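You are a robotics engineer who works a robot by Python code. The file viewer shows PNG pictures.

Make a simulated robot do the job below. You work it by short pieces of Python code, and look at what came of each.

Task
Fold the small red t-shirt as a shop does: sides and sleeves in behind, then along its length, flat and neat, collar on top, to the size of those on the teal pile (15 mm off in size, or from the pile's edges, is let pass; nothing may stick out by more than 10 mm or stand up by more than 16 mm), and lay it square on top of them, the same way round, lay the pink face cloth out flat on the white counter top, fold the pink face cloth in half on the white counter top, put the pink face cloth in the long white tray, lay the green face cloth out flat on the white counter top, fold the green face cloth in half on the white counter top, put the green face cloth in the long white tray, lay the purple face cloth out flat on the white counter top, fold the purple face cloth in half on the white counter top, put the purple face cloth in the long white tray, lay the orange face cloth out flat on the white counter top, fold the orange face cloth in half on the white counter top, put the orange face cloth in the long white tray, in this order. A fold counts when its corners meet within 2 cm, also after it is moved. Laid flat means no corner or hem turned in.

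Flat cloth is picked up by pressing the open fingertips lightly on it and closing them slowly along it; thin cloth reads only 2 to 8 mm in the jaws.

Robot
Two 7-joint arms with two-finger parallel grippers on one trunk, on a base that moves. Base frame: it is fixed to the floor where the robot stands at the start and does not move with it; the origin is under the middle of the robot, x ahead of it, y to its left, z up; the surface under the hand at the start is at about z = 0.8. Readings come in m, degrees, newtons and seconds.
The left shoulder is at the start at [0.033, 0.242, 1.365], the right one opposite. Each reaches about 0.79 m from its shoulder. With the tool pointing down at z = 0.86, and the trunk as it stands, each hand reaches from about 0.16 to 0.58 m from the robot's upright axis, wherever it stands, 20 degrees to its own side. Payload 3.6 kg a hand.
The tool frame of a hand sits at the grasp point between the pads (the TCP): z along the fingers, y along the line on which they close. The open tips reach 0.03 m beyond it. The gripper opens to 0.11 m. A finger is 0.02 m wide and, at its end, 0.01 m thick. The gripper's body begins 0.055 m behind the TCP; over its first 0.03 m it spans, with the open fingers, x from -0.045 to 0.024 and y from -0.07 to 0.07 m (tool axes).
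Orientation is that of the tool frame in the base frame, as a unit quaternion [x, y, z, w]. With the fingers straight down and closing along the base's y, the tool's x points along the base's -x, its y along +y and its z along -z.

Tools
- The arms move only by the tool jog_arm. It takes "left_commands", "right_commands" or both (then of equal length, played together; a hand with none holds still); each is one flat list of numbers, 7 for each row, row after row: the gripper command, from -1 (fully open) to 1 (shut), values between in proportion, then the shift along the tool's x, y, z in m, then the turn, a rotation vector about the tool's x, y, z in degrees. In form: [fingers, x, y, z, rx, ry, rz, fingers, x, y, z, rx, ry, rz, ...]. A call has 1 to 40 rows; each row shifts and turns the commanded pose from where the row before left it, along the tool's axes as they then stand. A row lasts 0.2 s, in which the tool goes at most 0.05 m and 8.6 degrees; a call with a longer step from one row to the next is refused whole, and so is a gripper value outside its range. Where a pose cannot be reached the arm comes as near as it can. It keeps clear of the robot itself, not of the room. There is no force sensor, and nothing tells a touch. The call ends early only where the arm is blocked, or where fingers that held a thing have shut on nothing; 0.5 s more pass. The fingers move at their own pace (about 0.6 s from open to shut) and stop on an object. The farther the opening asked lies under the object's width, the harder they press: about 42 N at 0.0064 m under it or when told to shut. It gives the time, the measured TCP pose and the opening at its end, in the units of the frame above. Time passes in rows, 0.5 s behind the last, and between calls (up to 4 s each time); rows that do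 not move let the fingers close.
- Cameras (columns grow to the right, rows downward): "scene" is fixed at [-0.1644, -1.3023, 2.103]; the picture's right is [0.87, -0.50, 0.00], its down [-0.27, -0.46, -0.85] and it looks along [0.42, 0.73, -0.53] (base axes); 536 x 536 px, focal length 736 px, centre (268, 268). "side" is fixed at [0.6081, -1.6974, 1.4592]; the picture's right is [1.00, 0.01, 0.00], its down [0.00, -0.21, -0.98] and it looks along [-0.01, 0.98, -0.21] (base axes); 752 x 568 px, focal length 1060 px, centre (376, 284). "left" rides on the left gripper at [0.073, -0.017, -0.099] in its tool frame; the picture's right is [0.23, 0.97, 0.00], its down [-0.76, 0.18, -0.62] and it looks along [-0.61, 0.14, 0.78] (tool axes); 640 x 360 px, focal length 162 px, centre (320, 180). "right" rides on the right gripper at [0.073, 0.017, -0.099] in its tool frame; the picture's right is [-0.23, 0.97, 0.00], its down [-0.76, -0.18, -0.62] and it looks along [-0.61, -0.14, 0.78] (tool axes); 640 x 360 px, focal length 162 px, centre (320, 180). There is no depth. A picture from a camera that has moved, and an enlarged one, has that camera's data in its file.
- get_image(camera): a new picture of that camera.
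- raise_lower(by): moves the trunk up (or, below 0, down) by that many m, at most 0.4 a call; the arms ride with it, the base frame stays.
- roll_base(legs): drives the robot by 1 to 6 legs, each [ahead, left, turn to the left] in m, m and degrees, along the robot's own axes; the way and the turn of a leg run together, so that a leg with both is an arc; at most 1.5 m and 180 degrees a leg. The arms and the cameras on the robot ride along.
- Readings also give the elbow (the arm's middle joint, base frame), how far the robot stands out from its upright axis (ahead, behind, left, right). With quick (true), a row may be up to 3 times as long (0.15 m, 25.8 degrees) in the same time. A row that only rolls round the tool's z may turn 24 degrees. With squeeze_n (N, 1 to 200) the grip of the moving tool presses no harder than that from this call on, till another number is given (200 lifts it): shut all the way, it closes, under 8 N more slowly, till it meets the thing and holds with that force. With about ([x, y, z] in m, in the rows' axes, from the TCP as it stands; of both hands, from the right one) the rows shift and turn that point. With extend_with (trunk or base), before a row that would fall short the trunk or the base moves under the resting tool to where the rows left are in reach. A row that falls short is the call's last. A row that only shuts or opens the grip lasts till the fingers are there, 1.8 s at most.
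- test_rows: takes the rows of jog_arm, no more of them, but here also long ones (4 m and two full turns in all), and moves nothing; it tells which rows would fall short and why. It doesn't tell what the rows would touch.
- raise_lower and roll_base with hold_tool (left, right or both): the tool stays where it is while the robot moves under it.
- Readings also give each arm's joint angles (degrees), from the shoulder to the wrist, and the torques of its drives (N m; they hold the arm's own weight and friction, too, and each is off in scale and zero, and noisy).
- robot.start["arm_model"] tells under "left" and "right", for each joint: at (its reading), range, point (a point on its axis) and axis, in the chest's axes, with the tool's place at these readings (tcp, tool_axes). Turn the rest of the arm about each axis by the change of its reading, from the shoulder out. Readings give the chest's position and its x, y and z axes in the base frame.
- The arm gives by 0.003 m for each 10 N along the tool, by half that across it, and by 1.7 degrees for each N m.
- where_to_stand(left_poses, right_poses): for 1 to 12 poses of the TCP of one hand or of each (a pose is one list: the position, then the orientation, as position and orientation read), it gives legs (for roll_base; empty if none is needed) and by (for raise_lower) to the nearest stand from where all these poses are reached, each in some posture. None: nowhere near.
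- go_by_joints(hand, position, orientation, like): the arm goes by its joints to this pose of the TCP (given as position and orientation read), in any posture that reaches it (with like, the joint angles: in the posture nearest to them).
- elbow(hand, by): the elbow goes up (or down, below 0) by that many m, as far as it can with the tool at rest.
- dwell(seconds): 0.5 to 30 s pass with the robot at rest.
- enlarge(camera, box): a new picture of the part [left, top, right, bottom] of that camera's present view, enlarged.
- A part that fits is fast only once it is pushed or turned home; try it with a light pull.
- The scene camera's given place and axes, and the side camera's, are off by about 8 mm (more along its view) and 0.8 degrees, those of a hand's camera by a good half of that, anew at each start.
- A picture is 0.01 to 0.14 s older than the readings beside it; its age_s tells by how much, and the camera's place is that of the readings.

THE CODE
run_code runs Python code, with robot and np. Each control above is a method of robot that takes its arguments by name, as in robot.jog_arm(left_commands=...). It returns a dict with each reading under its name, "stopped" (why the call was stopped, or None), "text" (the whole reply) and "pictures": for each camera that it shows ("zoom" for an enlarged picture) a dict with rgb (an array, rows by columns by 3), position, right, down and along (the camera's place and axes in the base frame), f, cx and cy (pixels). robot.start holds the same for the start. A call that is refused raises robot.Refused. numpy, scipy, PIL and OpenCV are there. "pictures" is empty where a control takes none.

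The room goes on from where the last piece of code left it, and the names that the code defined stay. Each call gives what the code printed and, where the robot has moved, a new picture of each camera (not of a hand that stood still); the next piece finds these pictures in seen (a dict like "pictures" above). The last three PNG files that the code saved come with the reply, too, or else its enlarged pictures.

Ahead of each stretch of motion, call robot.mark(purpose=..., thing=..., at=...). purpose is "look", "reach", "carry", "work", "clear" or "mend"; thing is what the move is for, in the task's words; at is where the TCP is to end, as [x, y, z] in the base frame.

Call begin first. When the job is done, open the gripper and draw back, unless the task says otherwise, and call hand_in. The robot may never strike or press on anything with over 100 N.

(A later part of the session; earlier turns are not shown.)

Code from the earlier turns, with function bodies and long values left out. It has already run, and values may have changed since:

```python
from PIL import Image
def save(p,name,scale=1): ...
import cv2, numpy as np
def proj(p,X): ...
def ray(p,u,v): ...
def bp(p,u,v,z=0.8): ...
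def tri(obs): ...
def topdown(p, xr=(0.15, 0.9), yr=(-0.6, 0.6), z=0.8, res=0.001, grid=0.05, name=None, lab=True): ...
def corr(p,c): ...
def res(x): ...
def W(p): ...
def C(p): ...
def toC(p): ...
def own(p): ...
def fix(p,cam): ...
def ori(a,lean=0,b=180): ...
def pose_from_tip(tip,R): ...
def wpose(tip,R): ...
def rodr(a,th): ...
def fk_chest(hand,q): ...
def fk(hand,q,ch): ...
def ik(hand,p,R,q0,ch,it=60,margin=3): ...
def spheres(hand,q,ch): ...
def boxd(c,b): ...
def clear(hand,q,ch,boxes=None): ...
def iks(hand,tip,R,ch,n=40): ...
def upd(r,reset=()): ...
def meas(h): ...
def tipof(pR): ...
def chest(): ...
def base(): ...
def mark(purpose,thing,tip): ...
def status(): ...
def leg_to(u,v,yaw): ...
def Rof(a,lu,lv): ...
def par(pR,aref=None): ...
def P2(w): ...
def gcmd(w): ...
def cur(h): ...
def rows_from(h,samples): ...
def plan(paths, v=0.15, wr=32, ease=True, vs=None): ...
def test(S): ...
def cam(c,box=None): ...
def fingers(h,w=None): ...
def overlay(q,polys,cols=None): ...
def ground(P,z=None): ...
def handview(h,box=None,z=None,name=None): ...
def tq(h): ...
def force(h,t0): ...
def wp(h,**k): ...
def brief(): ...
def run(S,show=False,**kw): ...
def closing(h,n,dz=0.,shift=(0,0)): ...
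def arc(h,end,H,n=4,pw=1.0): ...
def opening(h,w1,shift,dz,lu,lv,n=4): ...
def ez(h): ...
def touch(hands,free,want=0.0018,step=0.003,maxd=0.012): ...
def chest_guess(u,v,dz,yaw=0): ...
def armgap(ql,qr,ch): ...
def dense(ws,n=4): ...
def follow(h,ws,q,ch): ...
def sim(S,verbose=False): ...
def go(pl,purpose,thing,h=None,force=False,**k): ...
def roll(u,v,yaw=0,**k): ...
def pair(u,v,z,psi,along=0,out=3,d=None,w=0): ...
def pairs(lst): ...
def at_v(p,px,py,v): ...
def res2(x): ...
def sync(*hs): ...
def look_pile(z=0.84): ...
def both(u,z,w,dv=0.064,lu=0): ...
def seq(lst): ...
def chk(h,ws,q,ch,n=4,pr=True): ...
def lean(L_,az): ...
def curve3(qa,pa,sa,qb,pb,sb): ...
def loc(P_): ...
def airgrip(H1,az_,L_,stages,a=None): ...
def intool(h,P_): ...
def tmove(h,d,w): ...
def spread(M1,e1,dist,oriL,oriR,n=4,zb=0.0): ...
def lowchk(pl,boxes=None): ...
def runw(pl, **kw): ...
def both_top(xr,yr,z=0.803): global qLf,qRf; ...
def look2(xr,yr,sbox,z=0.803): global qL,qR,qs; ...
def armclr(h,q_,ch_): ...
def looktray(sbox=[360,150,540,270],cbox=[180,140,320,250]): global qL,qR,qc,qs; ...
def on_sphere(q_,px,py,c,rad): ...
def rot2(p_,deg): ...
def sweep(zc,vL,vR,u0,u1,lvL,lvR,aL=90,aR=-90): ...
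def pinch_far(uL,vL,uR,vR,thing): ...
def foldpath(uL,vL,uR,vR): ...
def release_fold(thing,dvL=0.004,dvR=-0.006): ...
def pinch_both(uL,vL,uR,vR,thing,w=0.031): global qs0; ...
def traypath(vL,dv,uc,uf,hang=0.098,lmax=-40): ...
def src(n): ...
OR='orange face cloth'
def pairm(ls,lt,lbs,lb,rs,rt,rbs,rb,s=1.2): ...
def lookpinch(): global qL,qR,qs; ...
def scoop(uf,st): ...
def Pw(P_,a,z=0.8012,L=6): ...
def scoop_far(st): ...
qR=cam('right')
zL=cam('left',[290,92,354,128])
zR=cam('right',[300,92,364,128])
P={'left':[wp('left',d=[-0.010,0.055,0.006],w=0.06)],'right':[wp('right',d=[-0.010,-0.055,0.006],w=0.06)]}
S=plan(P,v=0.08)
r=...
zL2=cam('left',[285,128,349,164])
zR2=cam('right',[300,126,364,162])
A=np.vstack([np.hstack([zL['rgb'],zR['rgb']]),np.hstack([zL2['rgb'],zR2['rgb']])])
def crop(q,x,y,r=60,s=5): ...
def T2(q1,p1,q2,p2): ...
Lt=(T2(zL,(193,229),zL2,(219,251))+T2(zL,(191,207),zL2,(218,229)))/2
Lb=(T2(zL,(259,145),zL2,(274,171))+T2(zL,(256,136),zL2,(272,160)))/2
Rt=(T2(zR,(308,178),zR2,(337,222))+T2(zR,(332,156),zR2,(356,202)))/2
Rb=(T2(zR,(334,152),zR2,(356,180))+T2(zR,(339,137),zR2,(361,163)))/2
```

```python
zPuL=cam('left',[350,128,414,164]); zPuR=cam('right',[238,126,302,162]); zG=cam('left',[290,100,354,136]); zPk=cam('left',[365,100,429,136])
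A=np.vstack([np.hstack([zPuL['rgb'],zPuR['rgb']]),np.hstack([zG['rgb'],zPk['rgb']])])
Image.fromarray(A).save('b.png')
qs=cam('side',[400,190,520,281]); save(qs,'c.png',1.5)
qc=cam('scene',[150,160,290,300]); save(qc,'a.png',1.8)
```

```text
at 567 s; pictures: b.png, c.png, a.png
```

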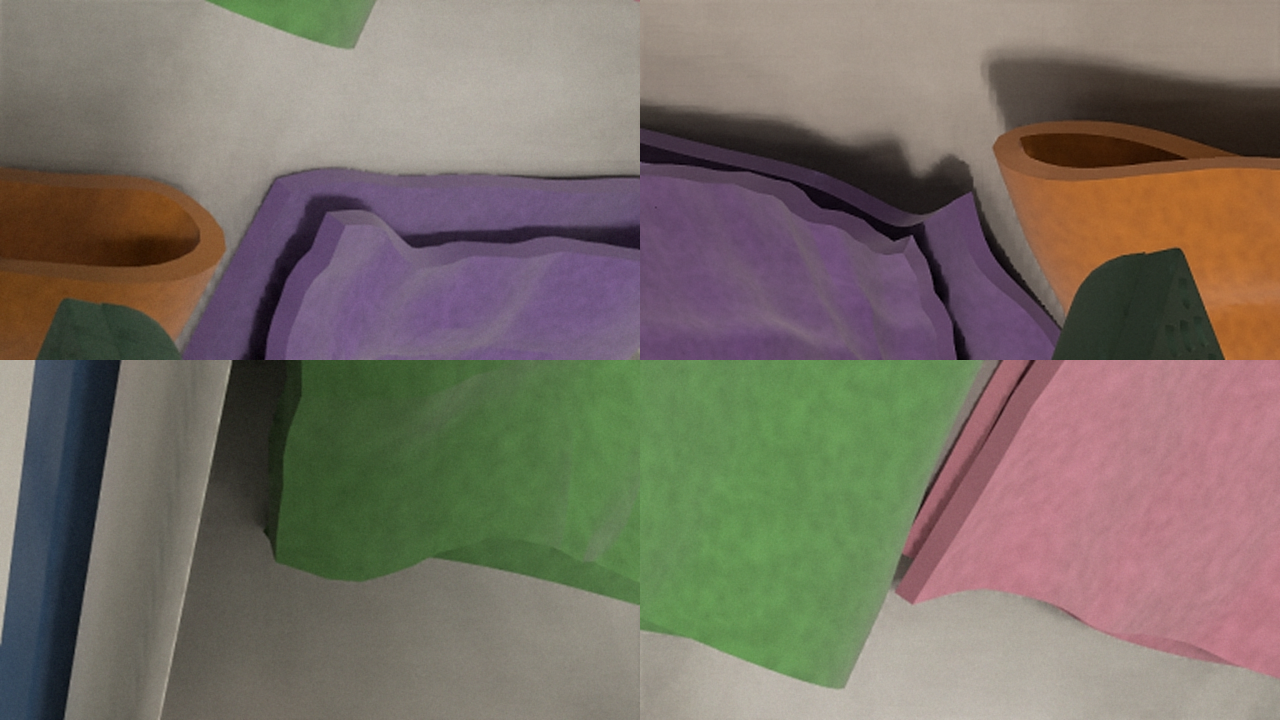

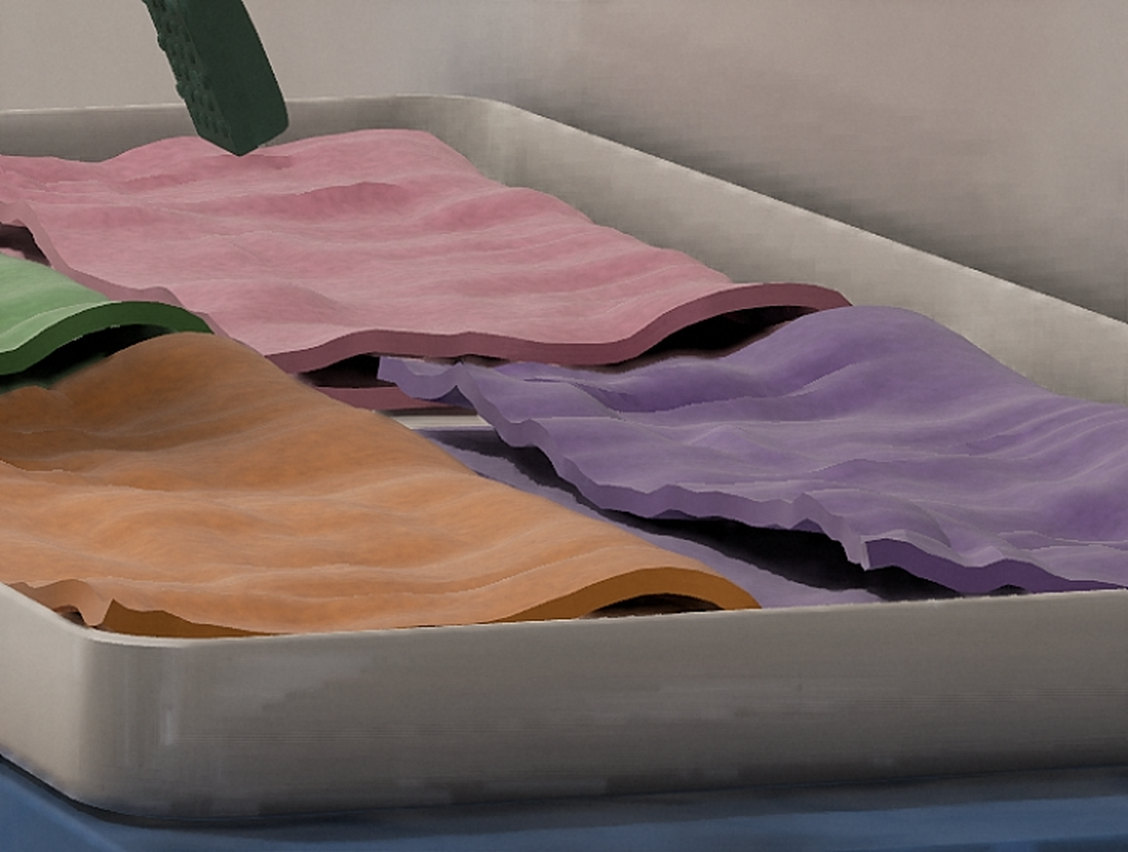

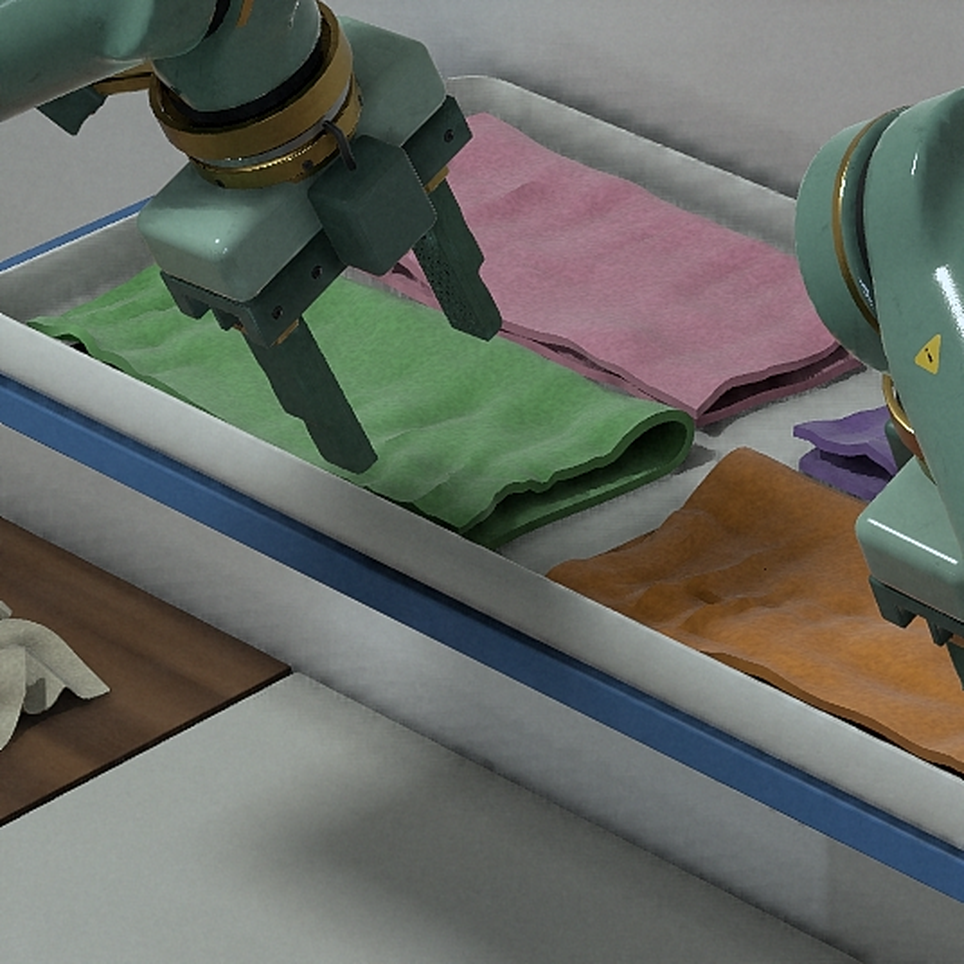

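```python
a=T2(qc,(795/1.8,430/1.8),zPuL,(335,218)); b=T2(qc,(800/1.8,463/1.8),zPuL,(275,184)); print('purple L',np.round(a-b,4),np.linalg.norm(a-b).round(4))
A=np.hstack([crop(qR,110,100,40,7),crop(zPuR,295,220,110,3)[:560,:560] if False else np.array(Image.fromarray(zPuR['rgb']).crop((225,150,365,290)).resize((560,560),Image.BICUBIC))])
Image.fromarray(A).save('b.png')
```

```text
[ 0.7285 -0.046   1.1597] 0.0002
[ 0.7283 -0.0484  1.1456] 0.0005
purple L [0.0002 0.0025 0.0141] 0.0144
at 567 s; pictures: b.png
```

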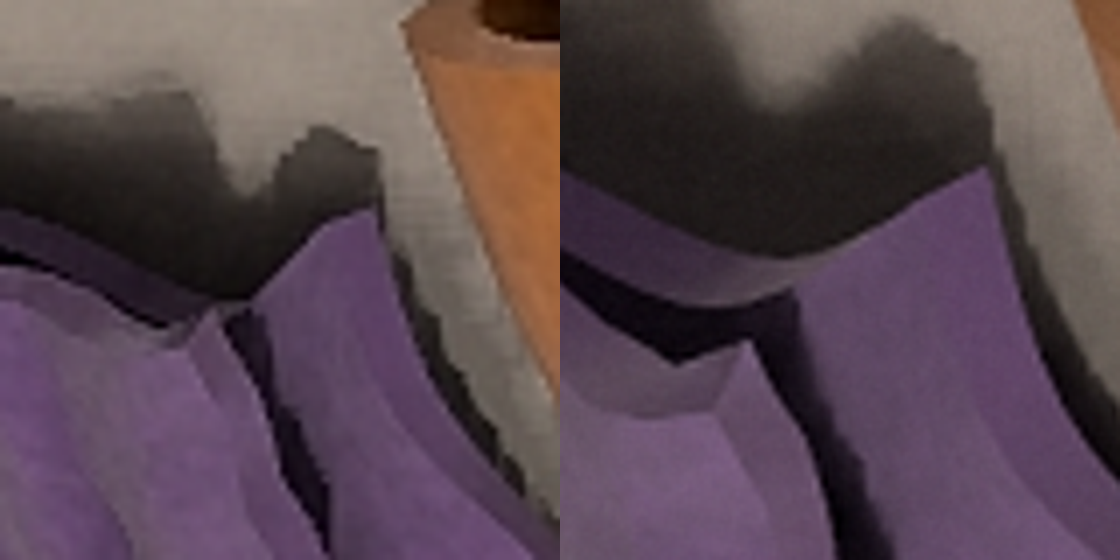

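```python
a=T2(qR,(101.3,103.6),zPuR,(272.3,235.3)); b=T2(qR,(123.4,89.7),zPuR,(332.5,191.3)); print('purple R',np.round(a-b,4),np.linalg.norm(a-b).round(4))
a=T2(qs,(864/1.5,568/1.5),zPuR,(272.3,235.3))
P={'left':[wp('left',d=[-0.06,0.035,0.008],w=0.09),wp('left',u=0.41,v=0.08,z=1.225,lu=-18,w=0.11)],
   'right':[wp('right',d=[-0.06,-0.035,0.008],w=0.09),wp('right',u=0.41,v=-0.41,z=1.225,lu=-18,w=0.11)]}
S=plan(P,v=0.15)
for h in S: print(np.round(S[h],3))
r=test(S)
```

```text
[ 0.7267 -0.2844  1.1554] 0.0002
[ 0.7222 -0.2852  1.1421] 0.0001
purple R [0.0045 0.0007 0.0133] 0.0141
[ 0.7251 -0.2865  1.1599] 0.0022
[[  0.557  -0.002   1.228  90.    -23.      3.      0.067]
 [  0.536   0.01    1.232  90.    -23.      3.      0.078]
 [  0.514   0.023   1.234  90.    -23.      3.      0.088]
 [  0.492   0.035   1.234  90.    -22.711   3.      0.094]
 [  0.467   0.049   1.232  90.    -21.663   3.      0.1  ]
 [  0.443   0.062   1.229  90.    -20.246   3.      0.105]
 [  0.422   0.074   1.227  90.    -18.883   3.      0.108]
 [  0.41    0.08    1.225  90.    -18.      3.      0.11 ]]
[[  0.558  -0.332   1.228 -90.    -23.     -2.      0.067]
 [  0.537  -0.344   1.232 -90.    -23.     -2.      0.078]
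 [  0.515  -0.357   1.234 -90.    -23.     -2.      0.088]
 [  0.493  -0.369   1.234 -90.    -22.711  -2.      0.094]
 [  0.468  -0.382   1.232 -90.    -21.663  -2.      0.1  ]
 [  0.443  -0.394   1.229 -90.    -20.246  -2.      0.105]
 [  0.422  -0.404   1.227 -90.    -18.883  -2.      0.108]
 [  0.41   -0.41    1.225 -90.    -18.     -2.      0.11 ]]
 test: every row is in reach
at 567 s; pictures: scene, side
```

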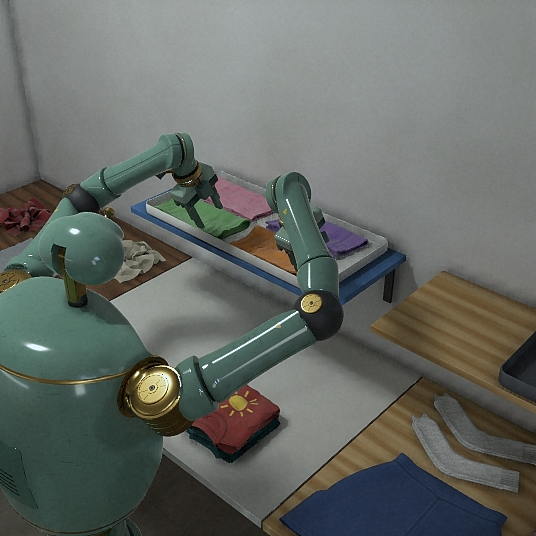

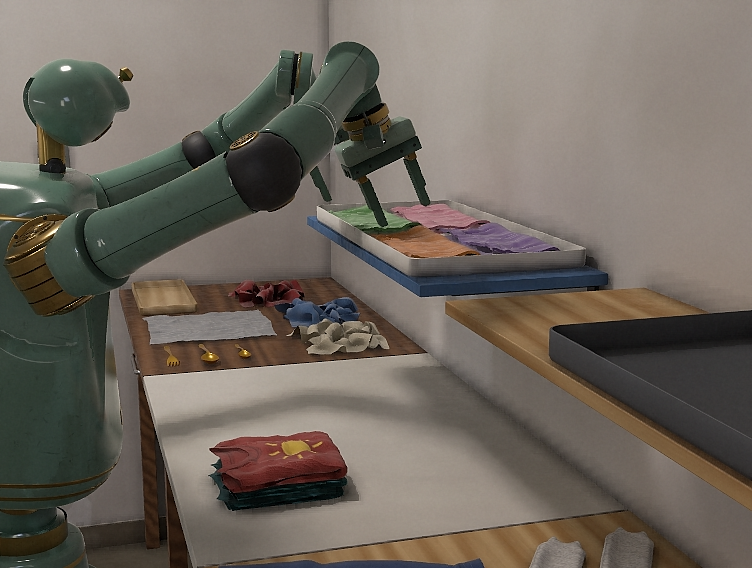

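```python
mark('clear',OR,S['right'][-1,:3]); r=run(S)
qc=cam('scene',[130,130,410,410]); save(qc,'a.png',1.8)
qs=cam('side',[190,410,370,530]); save(qs,'c.png',1.4)
q2=cam('scene',[170,365,295,480]); save(q2,'b.png',1.5)
```

```text
t 569.3 | l tip [0.41   0.0783 1.2248] err [-0.  -1.7 -0.2] w 0.1084 F [-21.9   7.6   1.2] | r tip [ 0.4096 -0.4114  1.2251] err [-0.4 -1.4  0.1] w 0.1087 F [-21.9 -10.8   9.5]
at 569 s; pictures: scene, right, left, side, a.png, c.png, b.png
```

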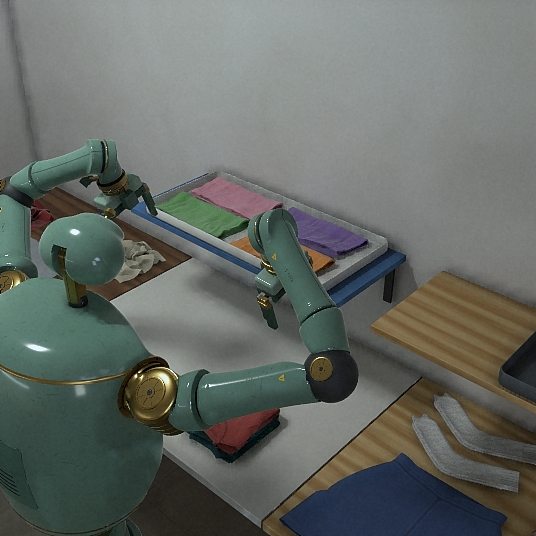

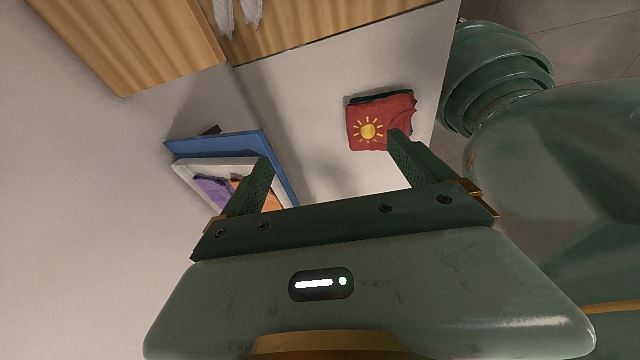

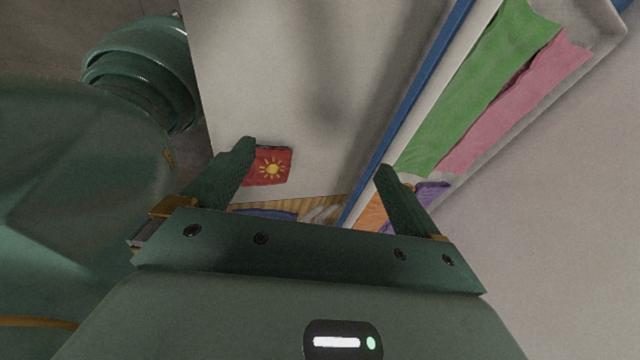

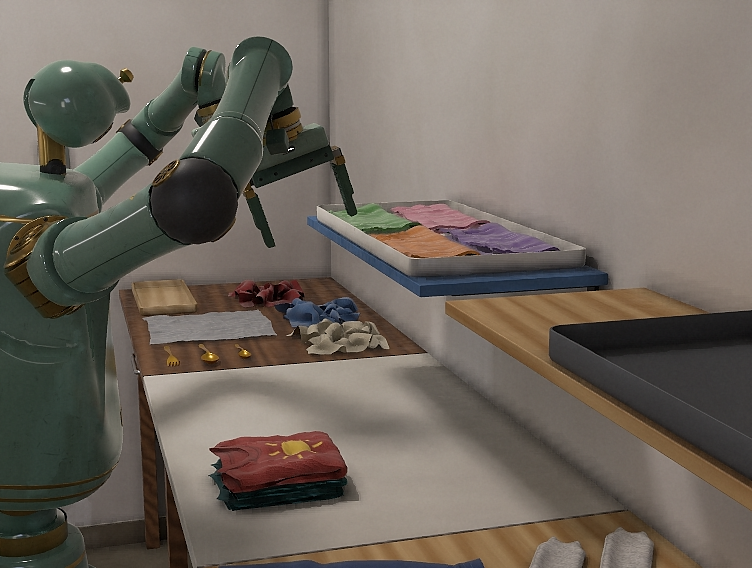

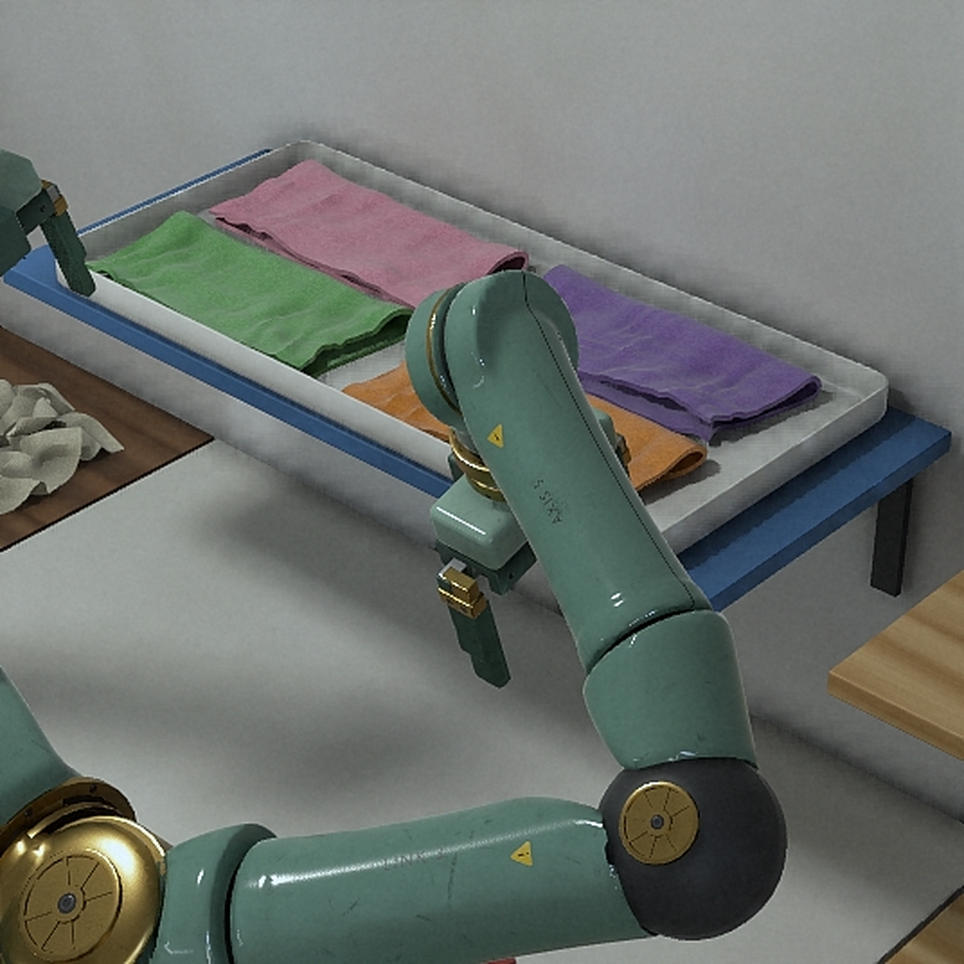

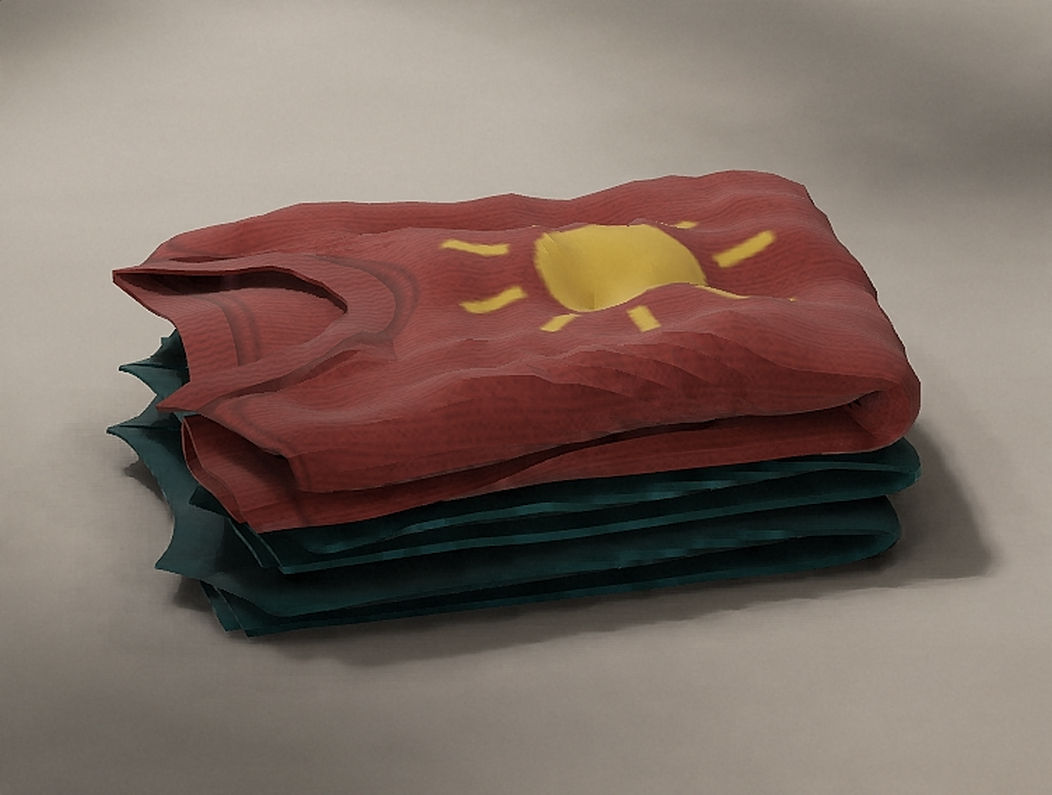

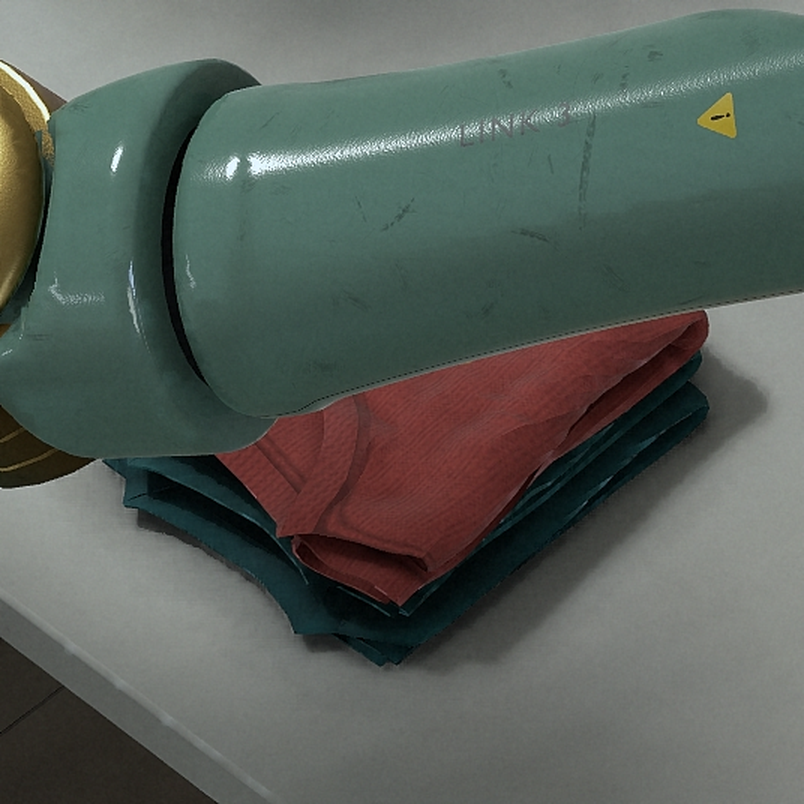

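```python
q1=cam('scene',[145,165,225,245]); save(q1,'a.png',1.7)
q2=cam('left',[470,0,630,90]); save(q2,'b.png',1.8)
s0=robot.start['pictures']['side']['rgb']; s1=robot.get_image(camera='side')['pictures']['side']['rgb']
Image.fromarray(np.hstack([s0,s1])).save('c.png')
```

```text
at 569 s; pictures: a.png, b.png, c.png
```

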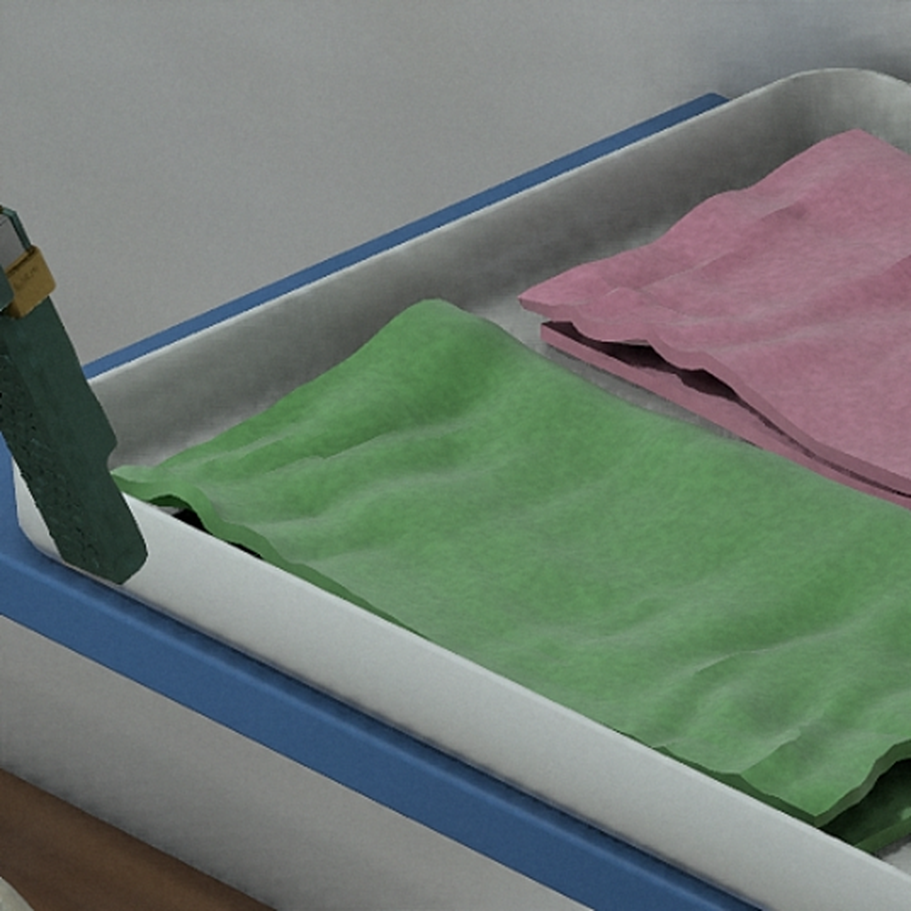

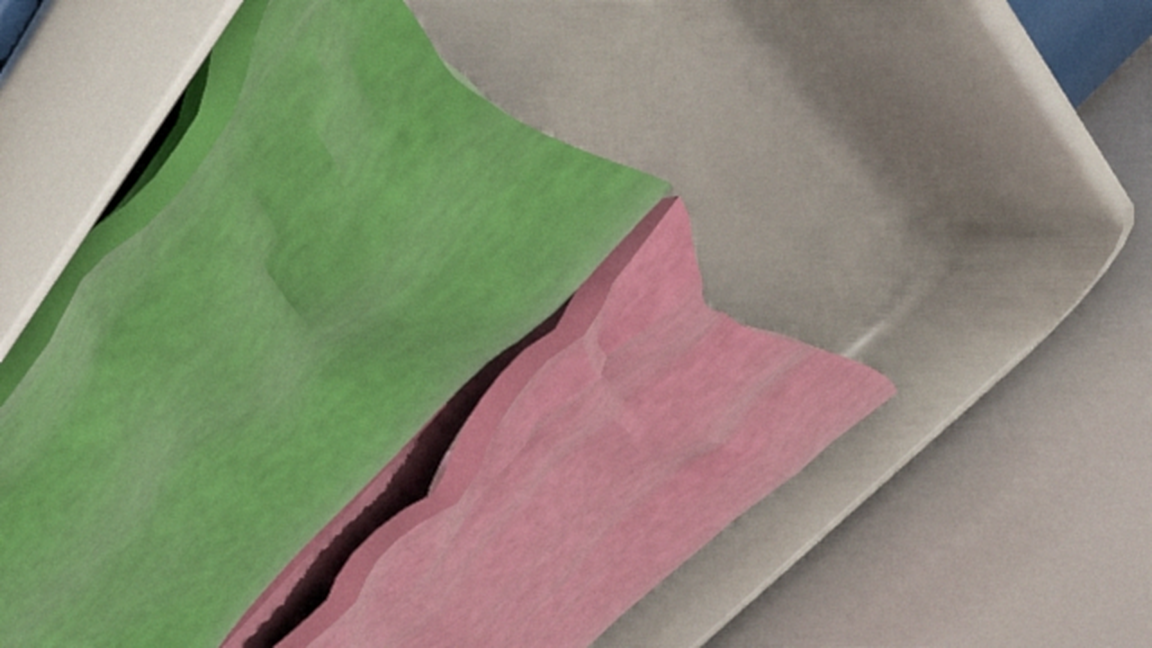

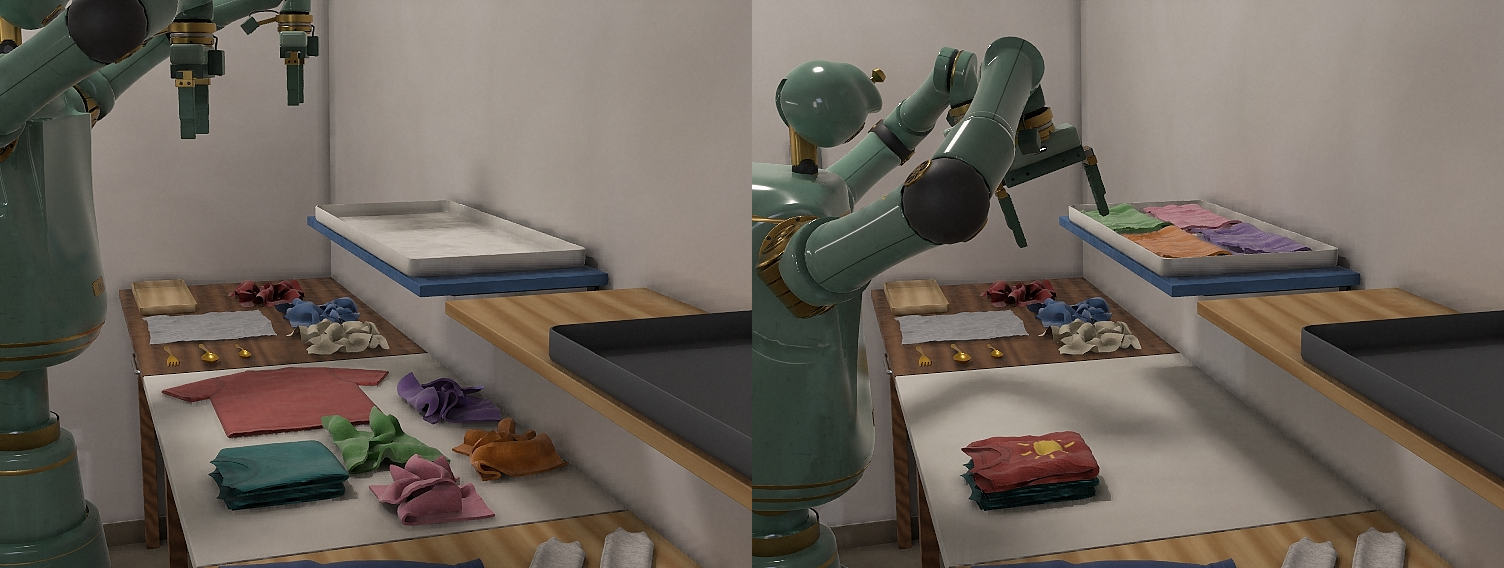

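Request:
hand_in()

```text
Handed in.
```

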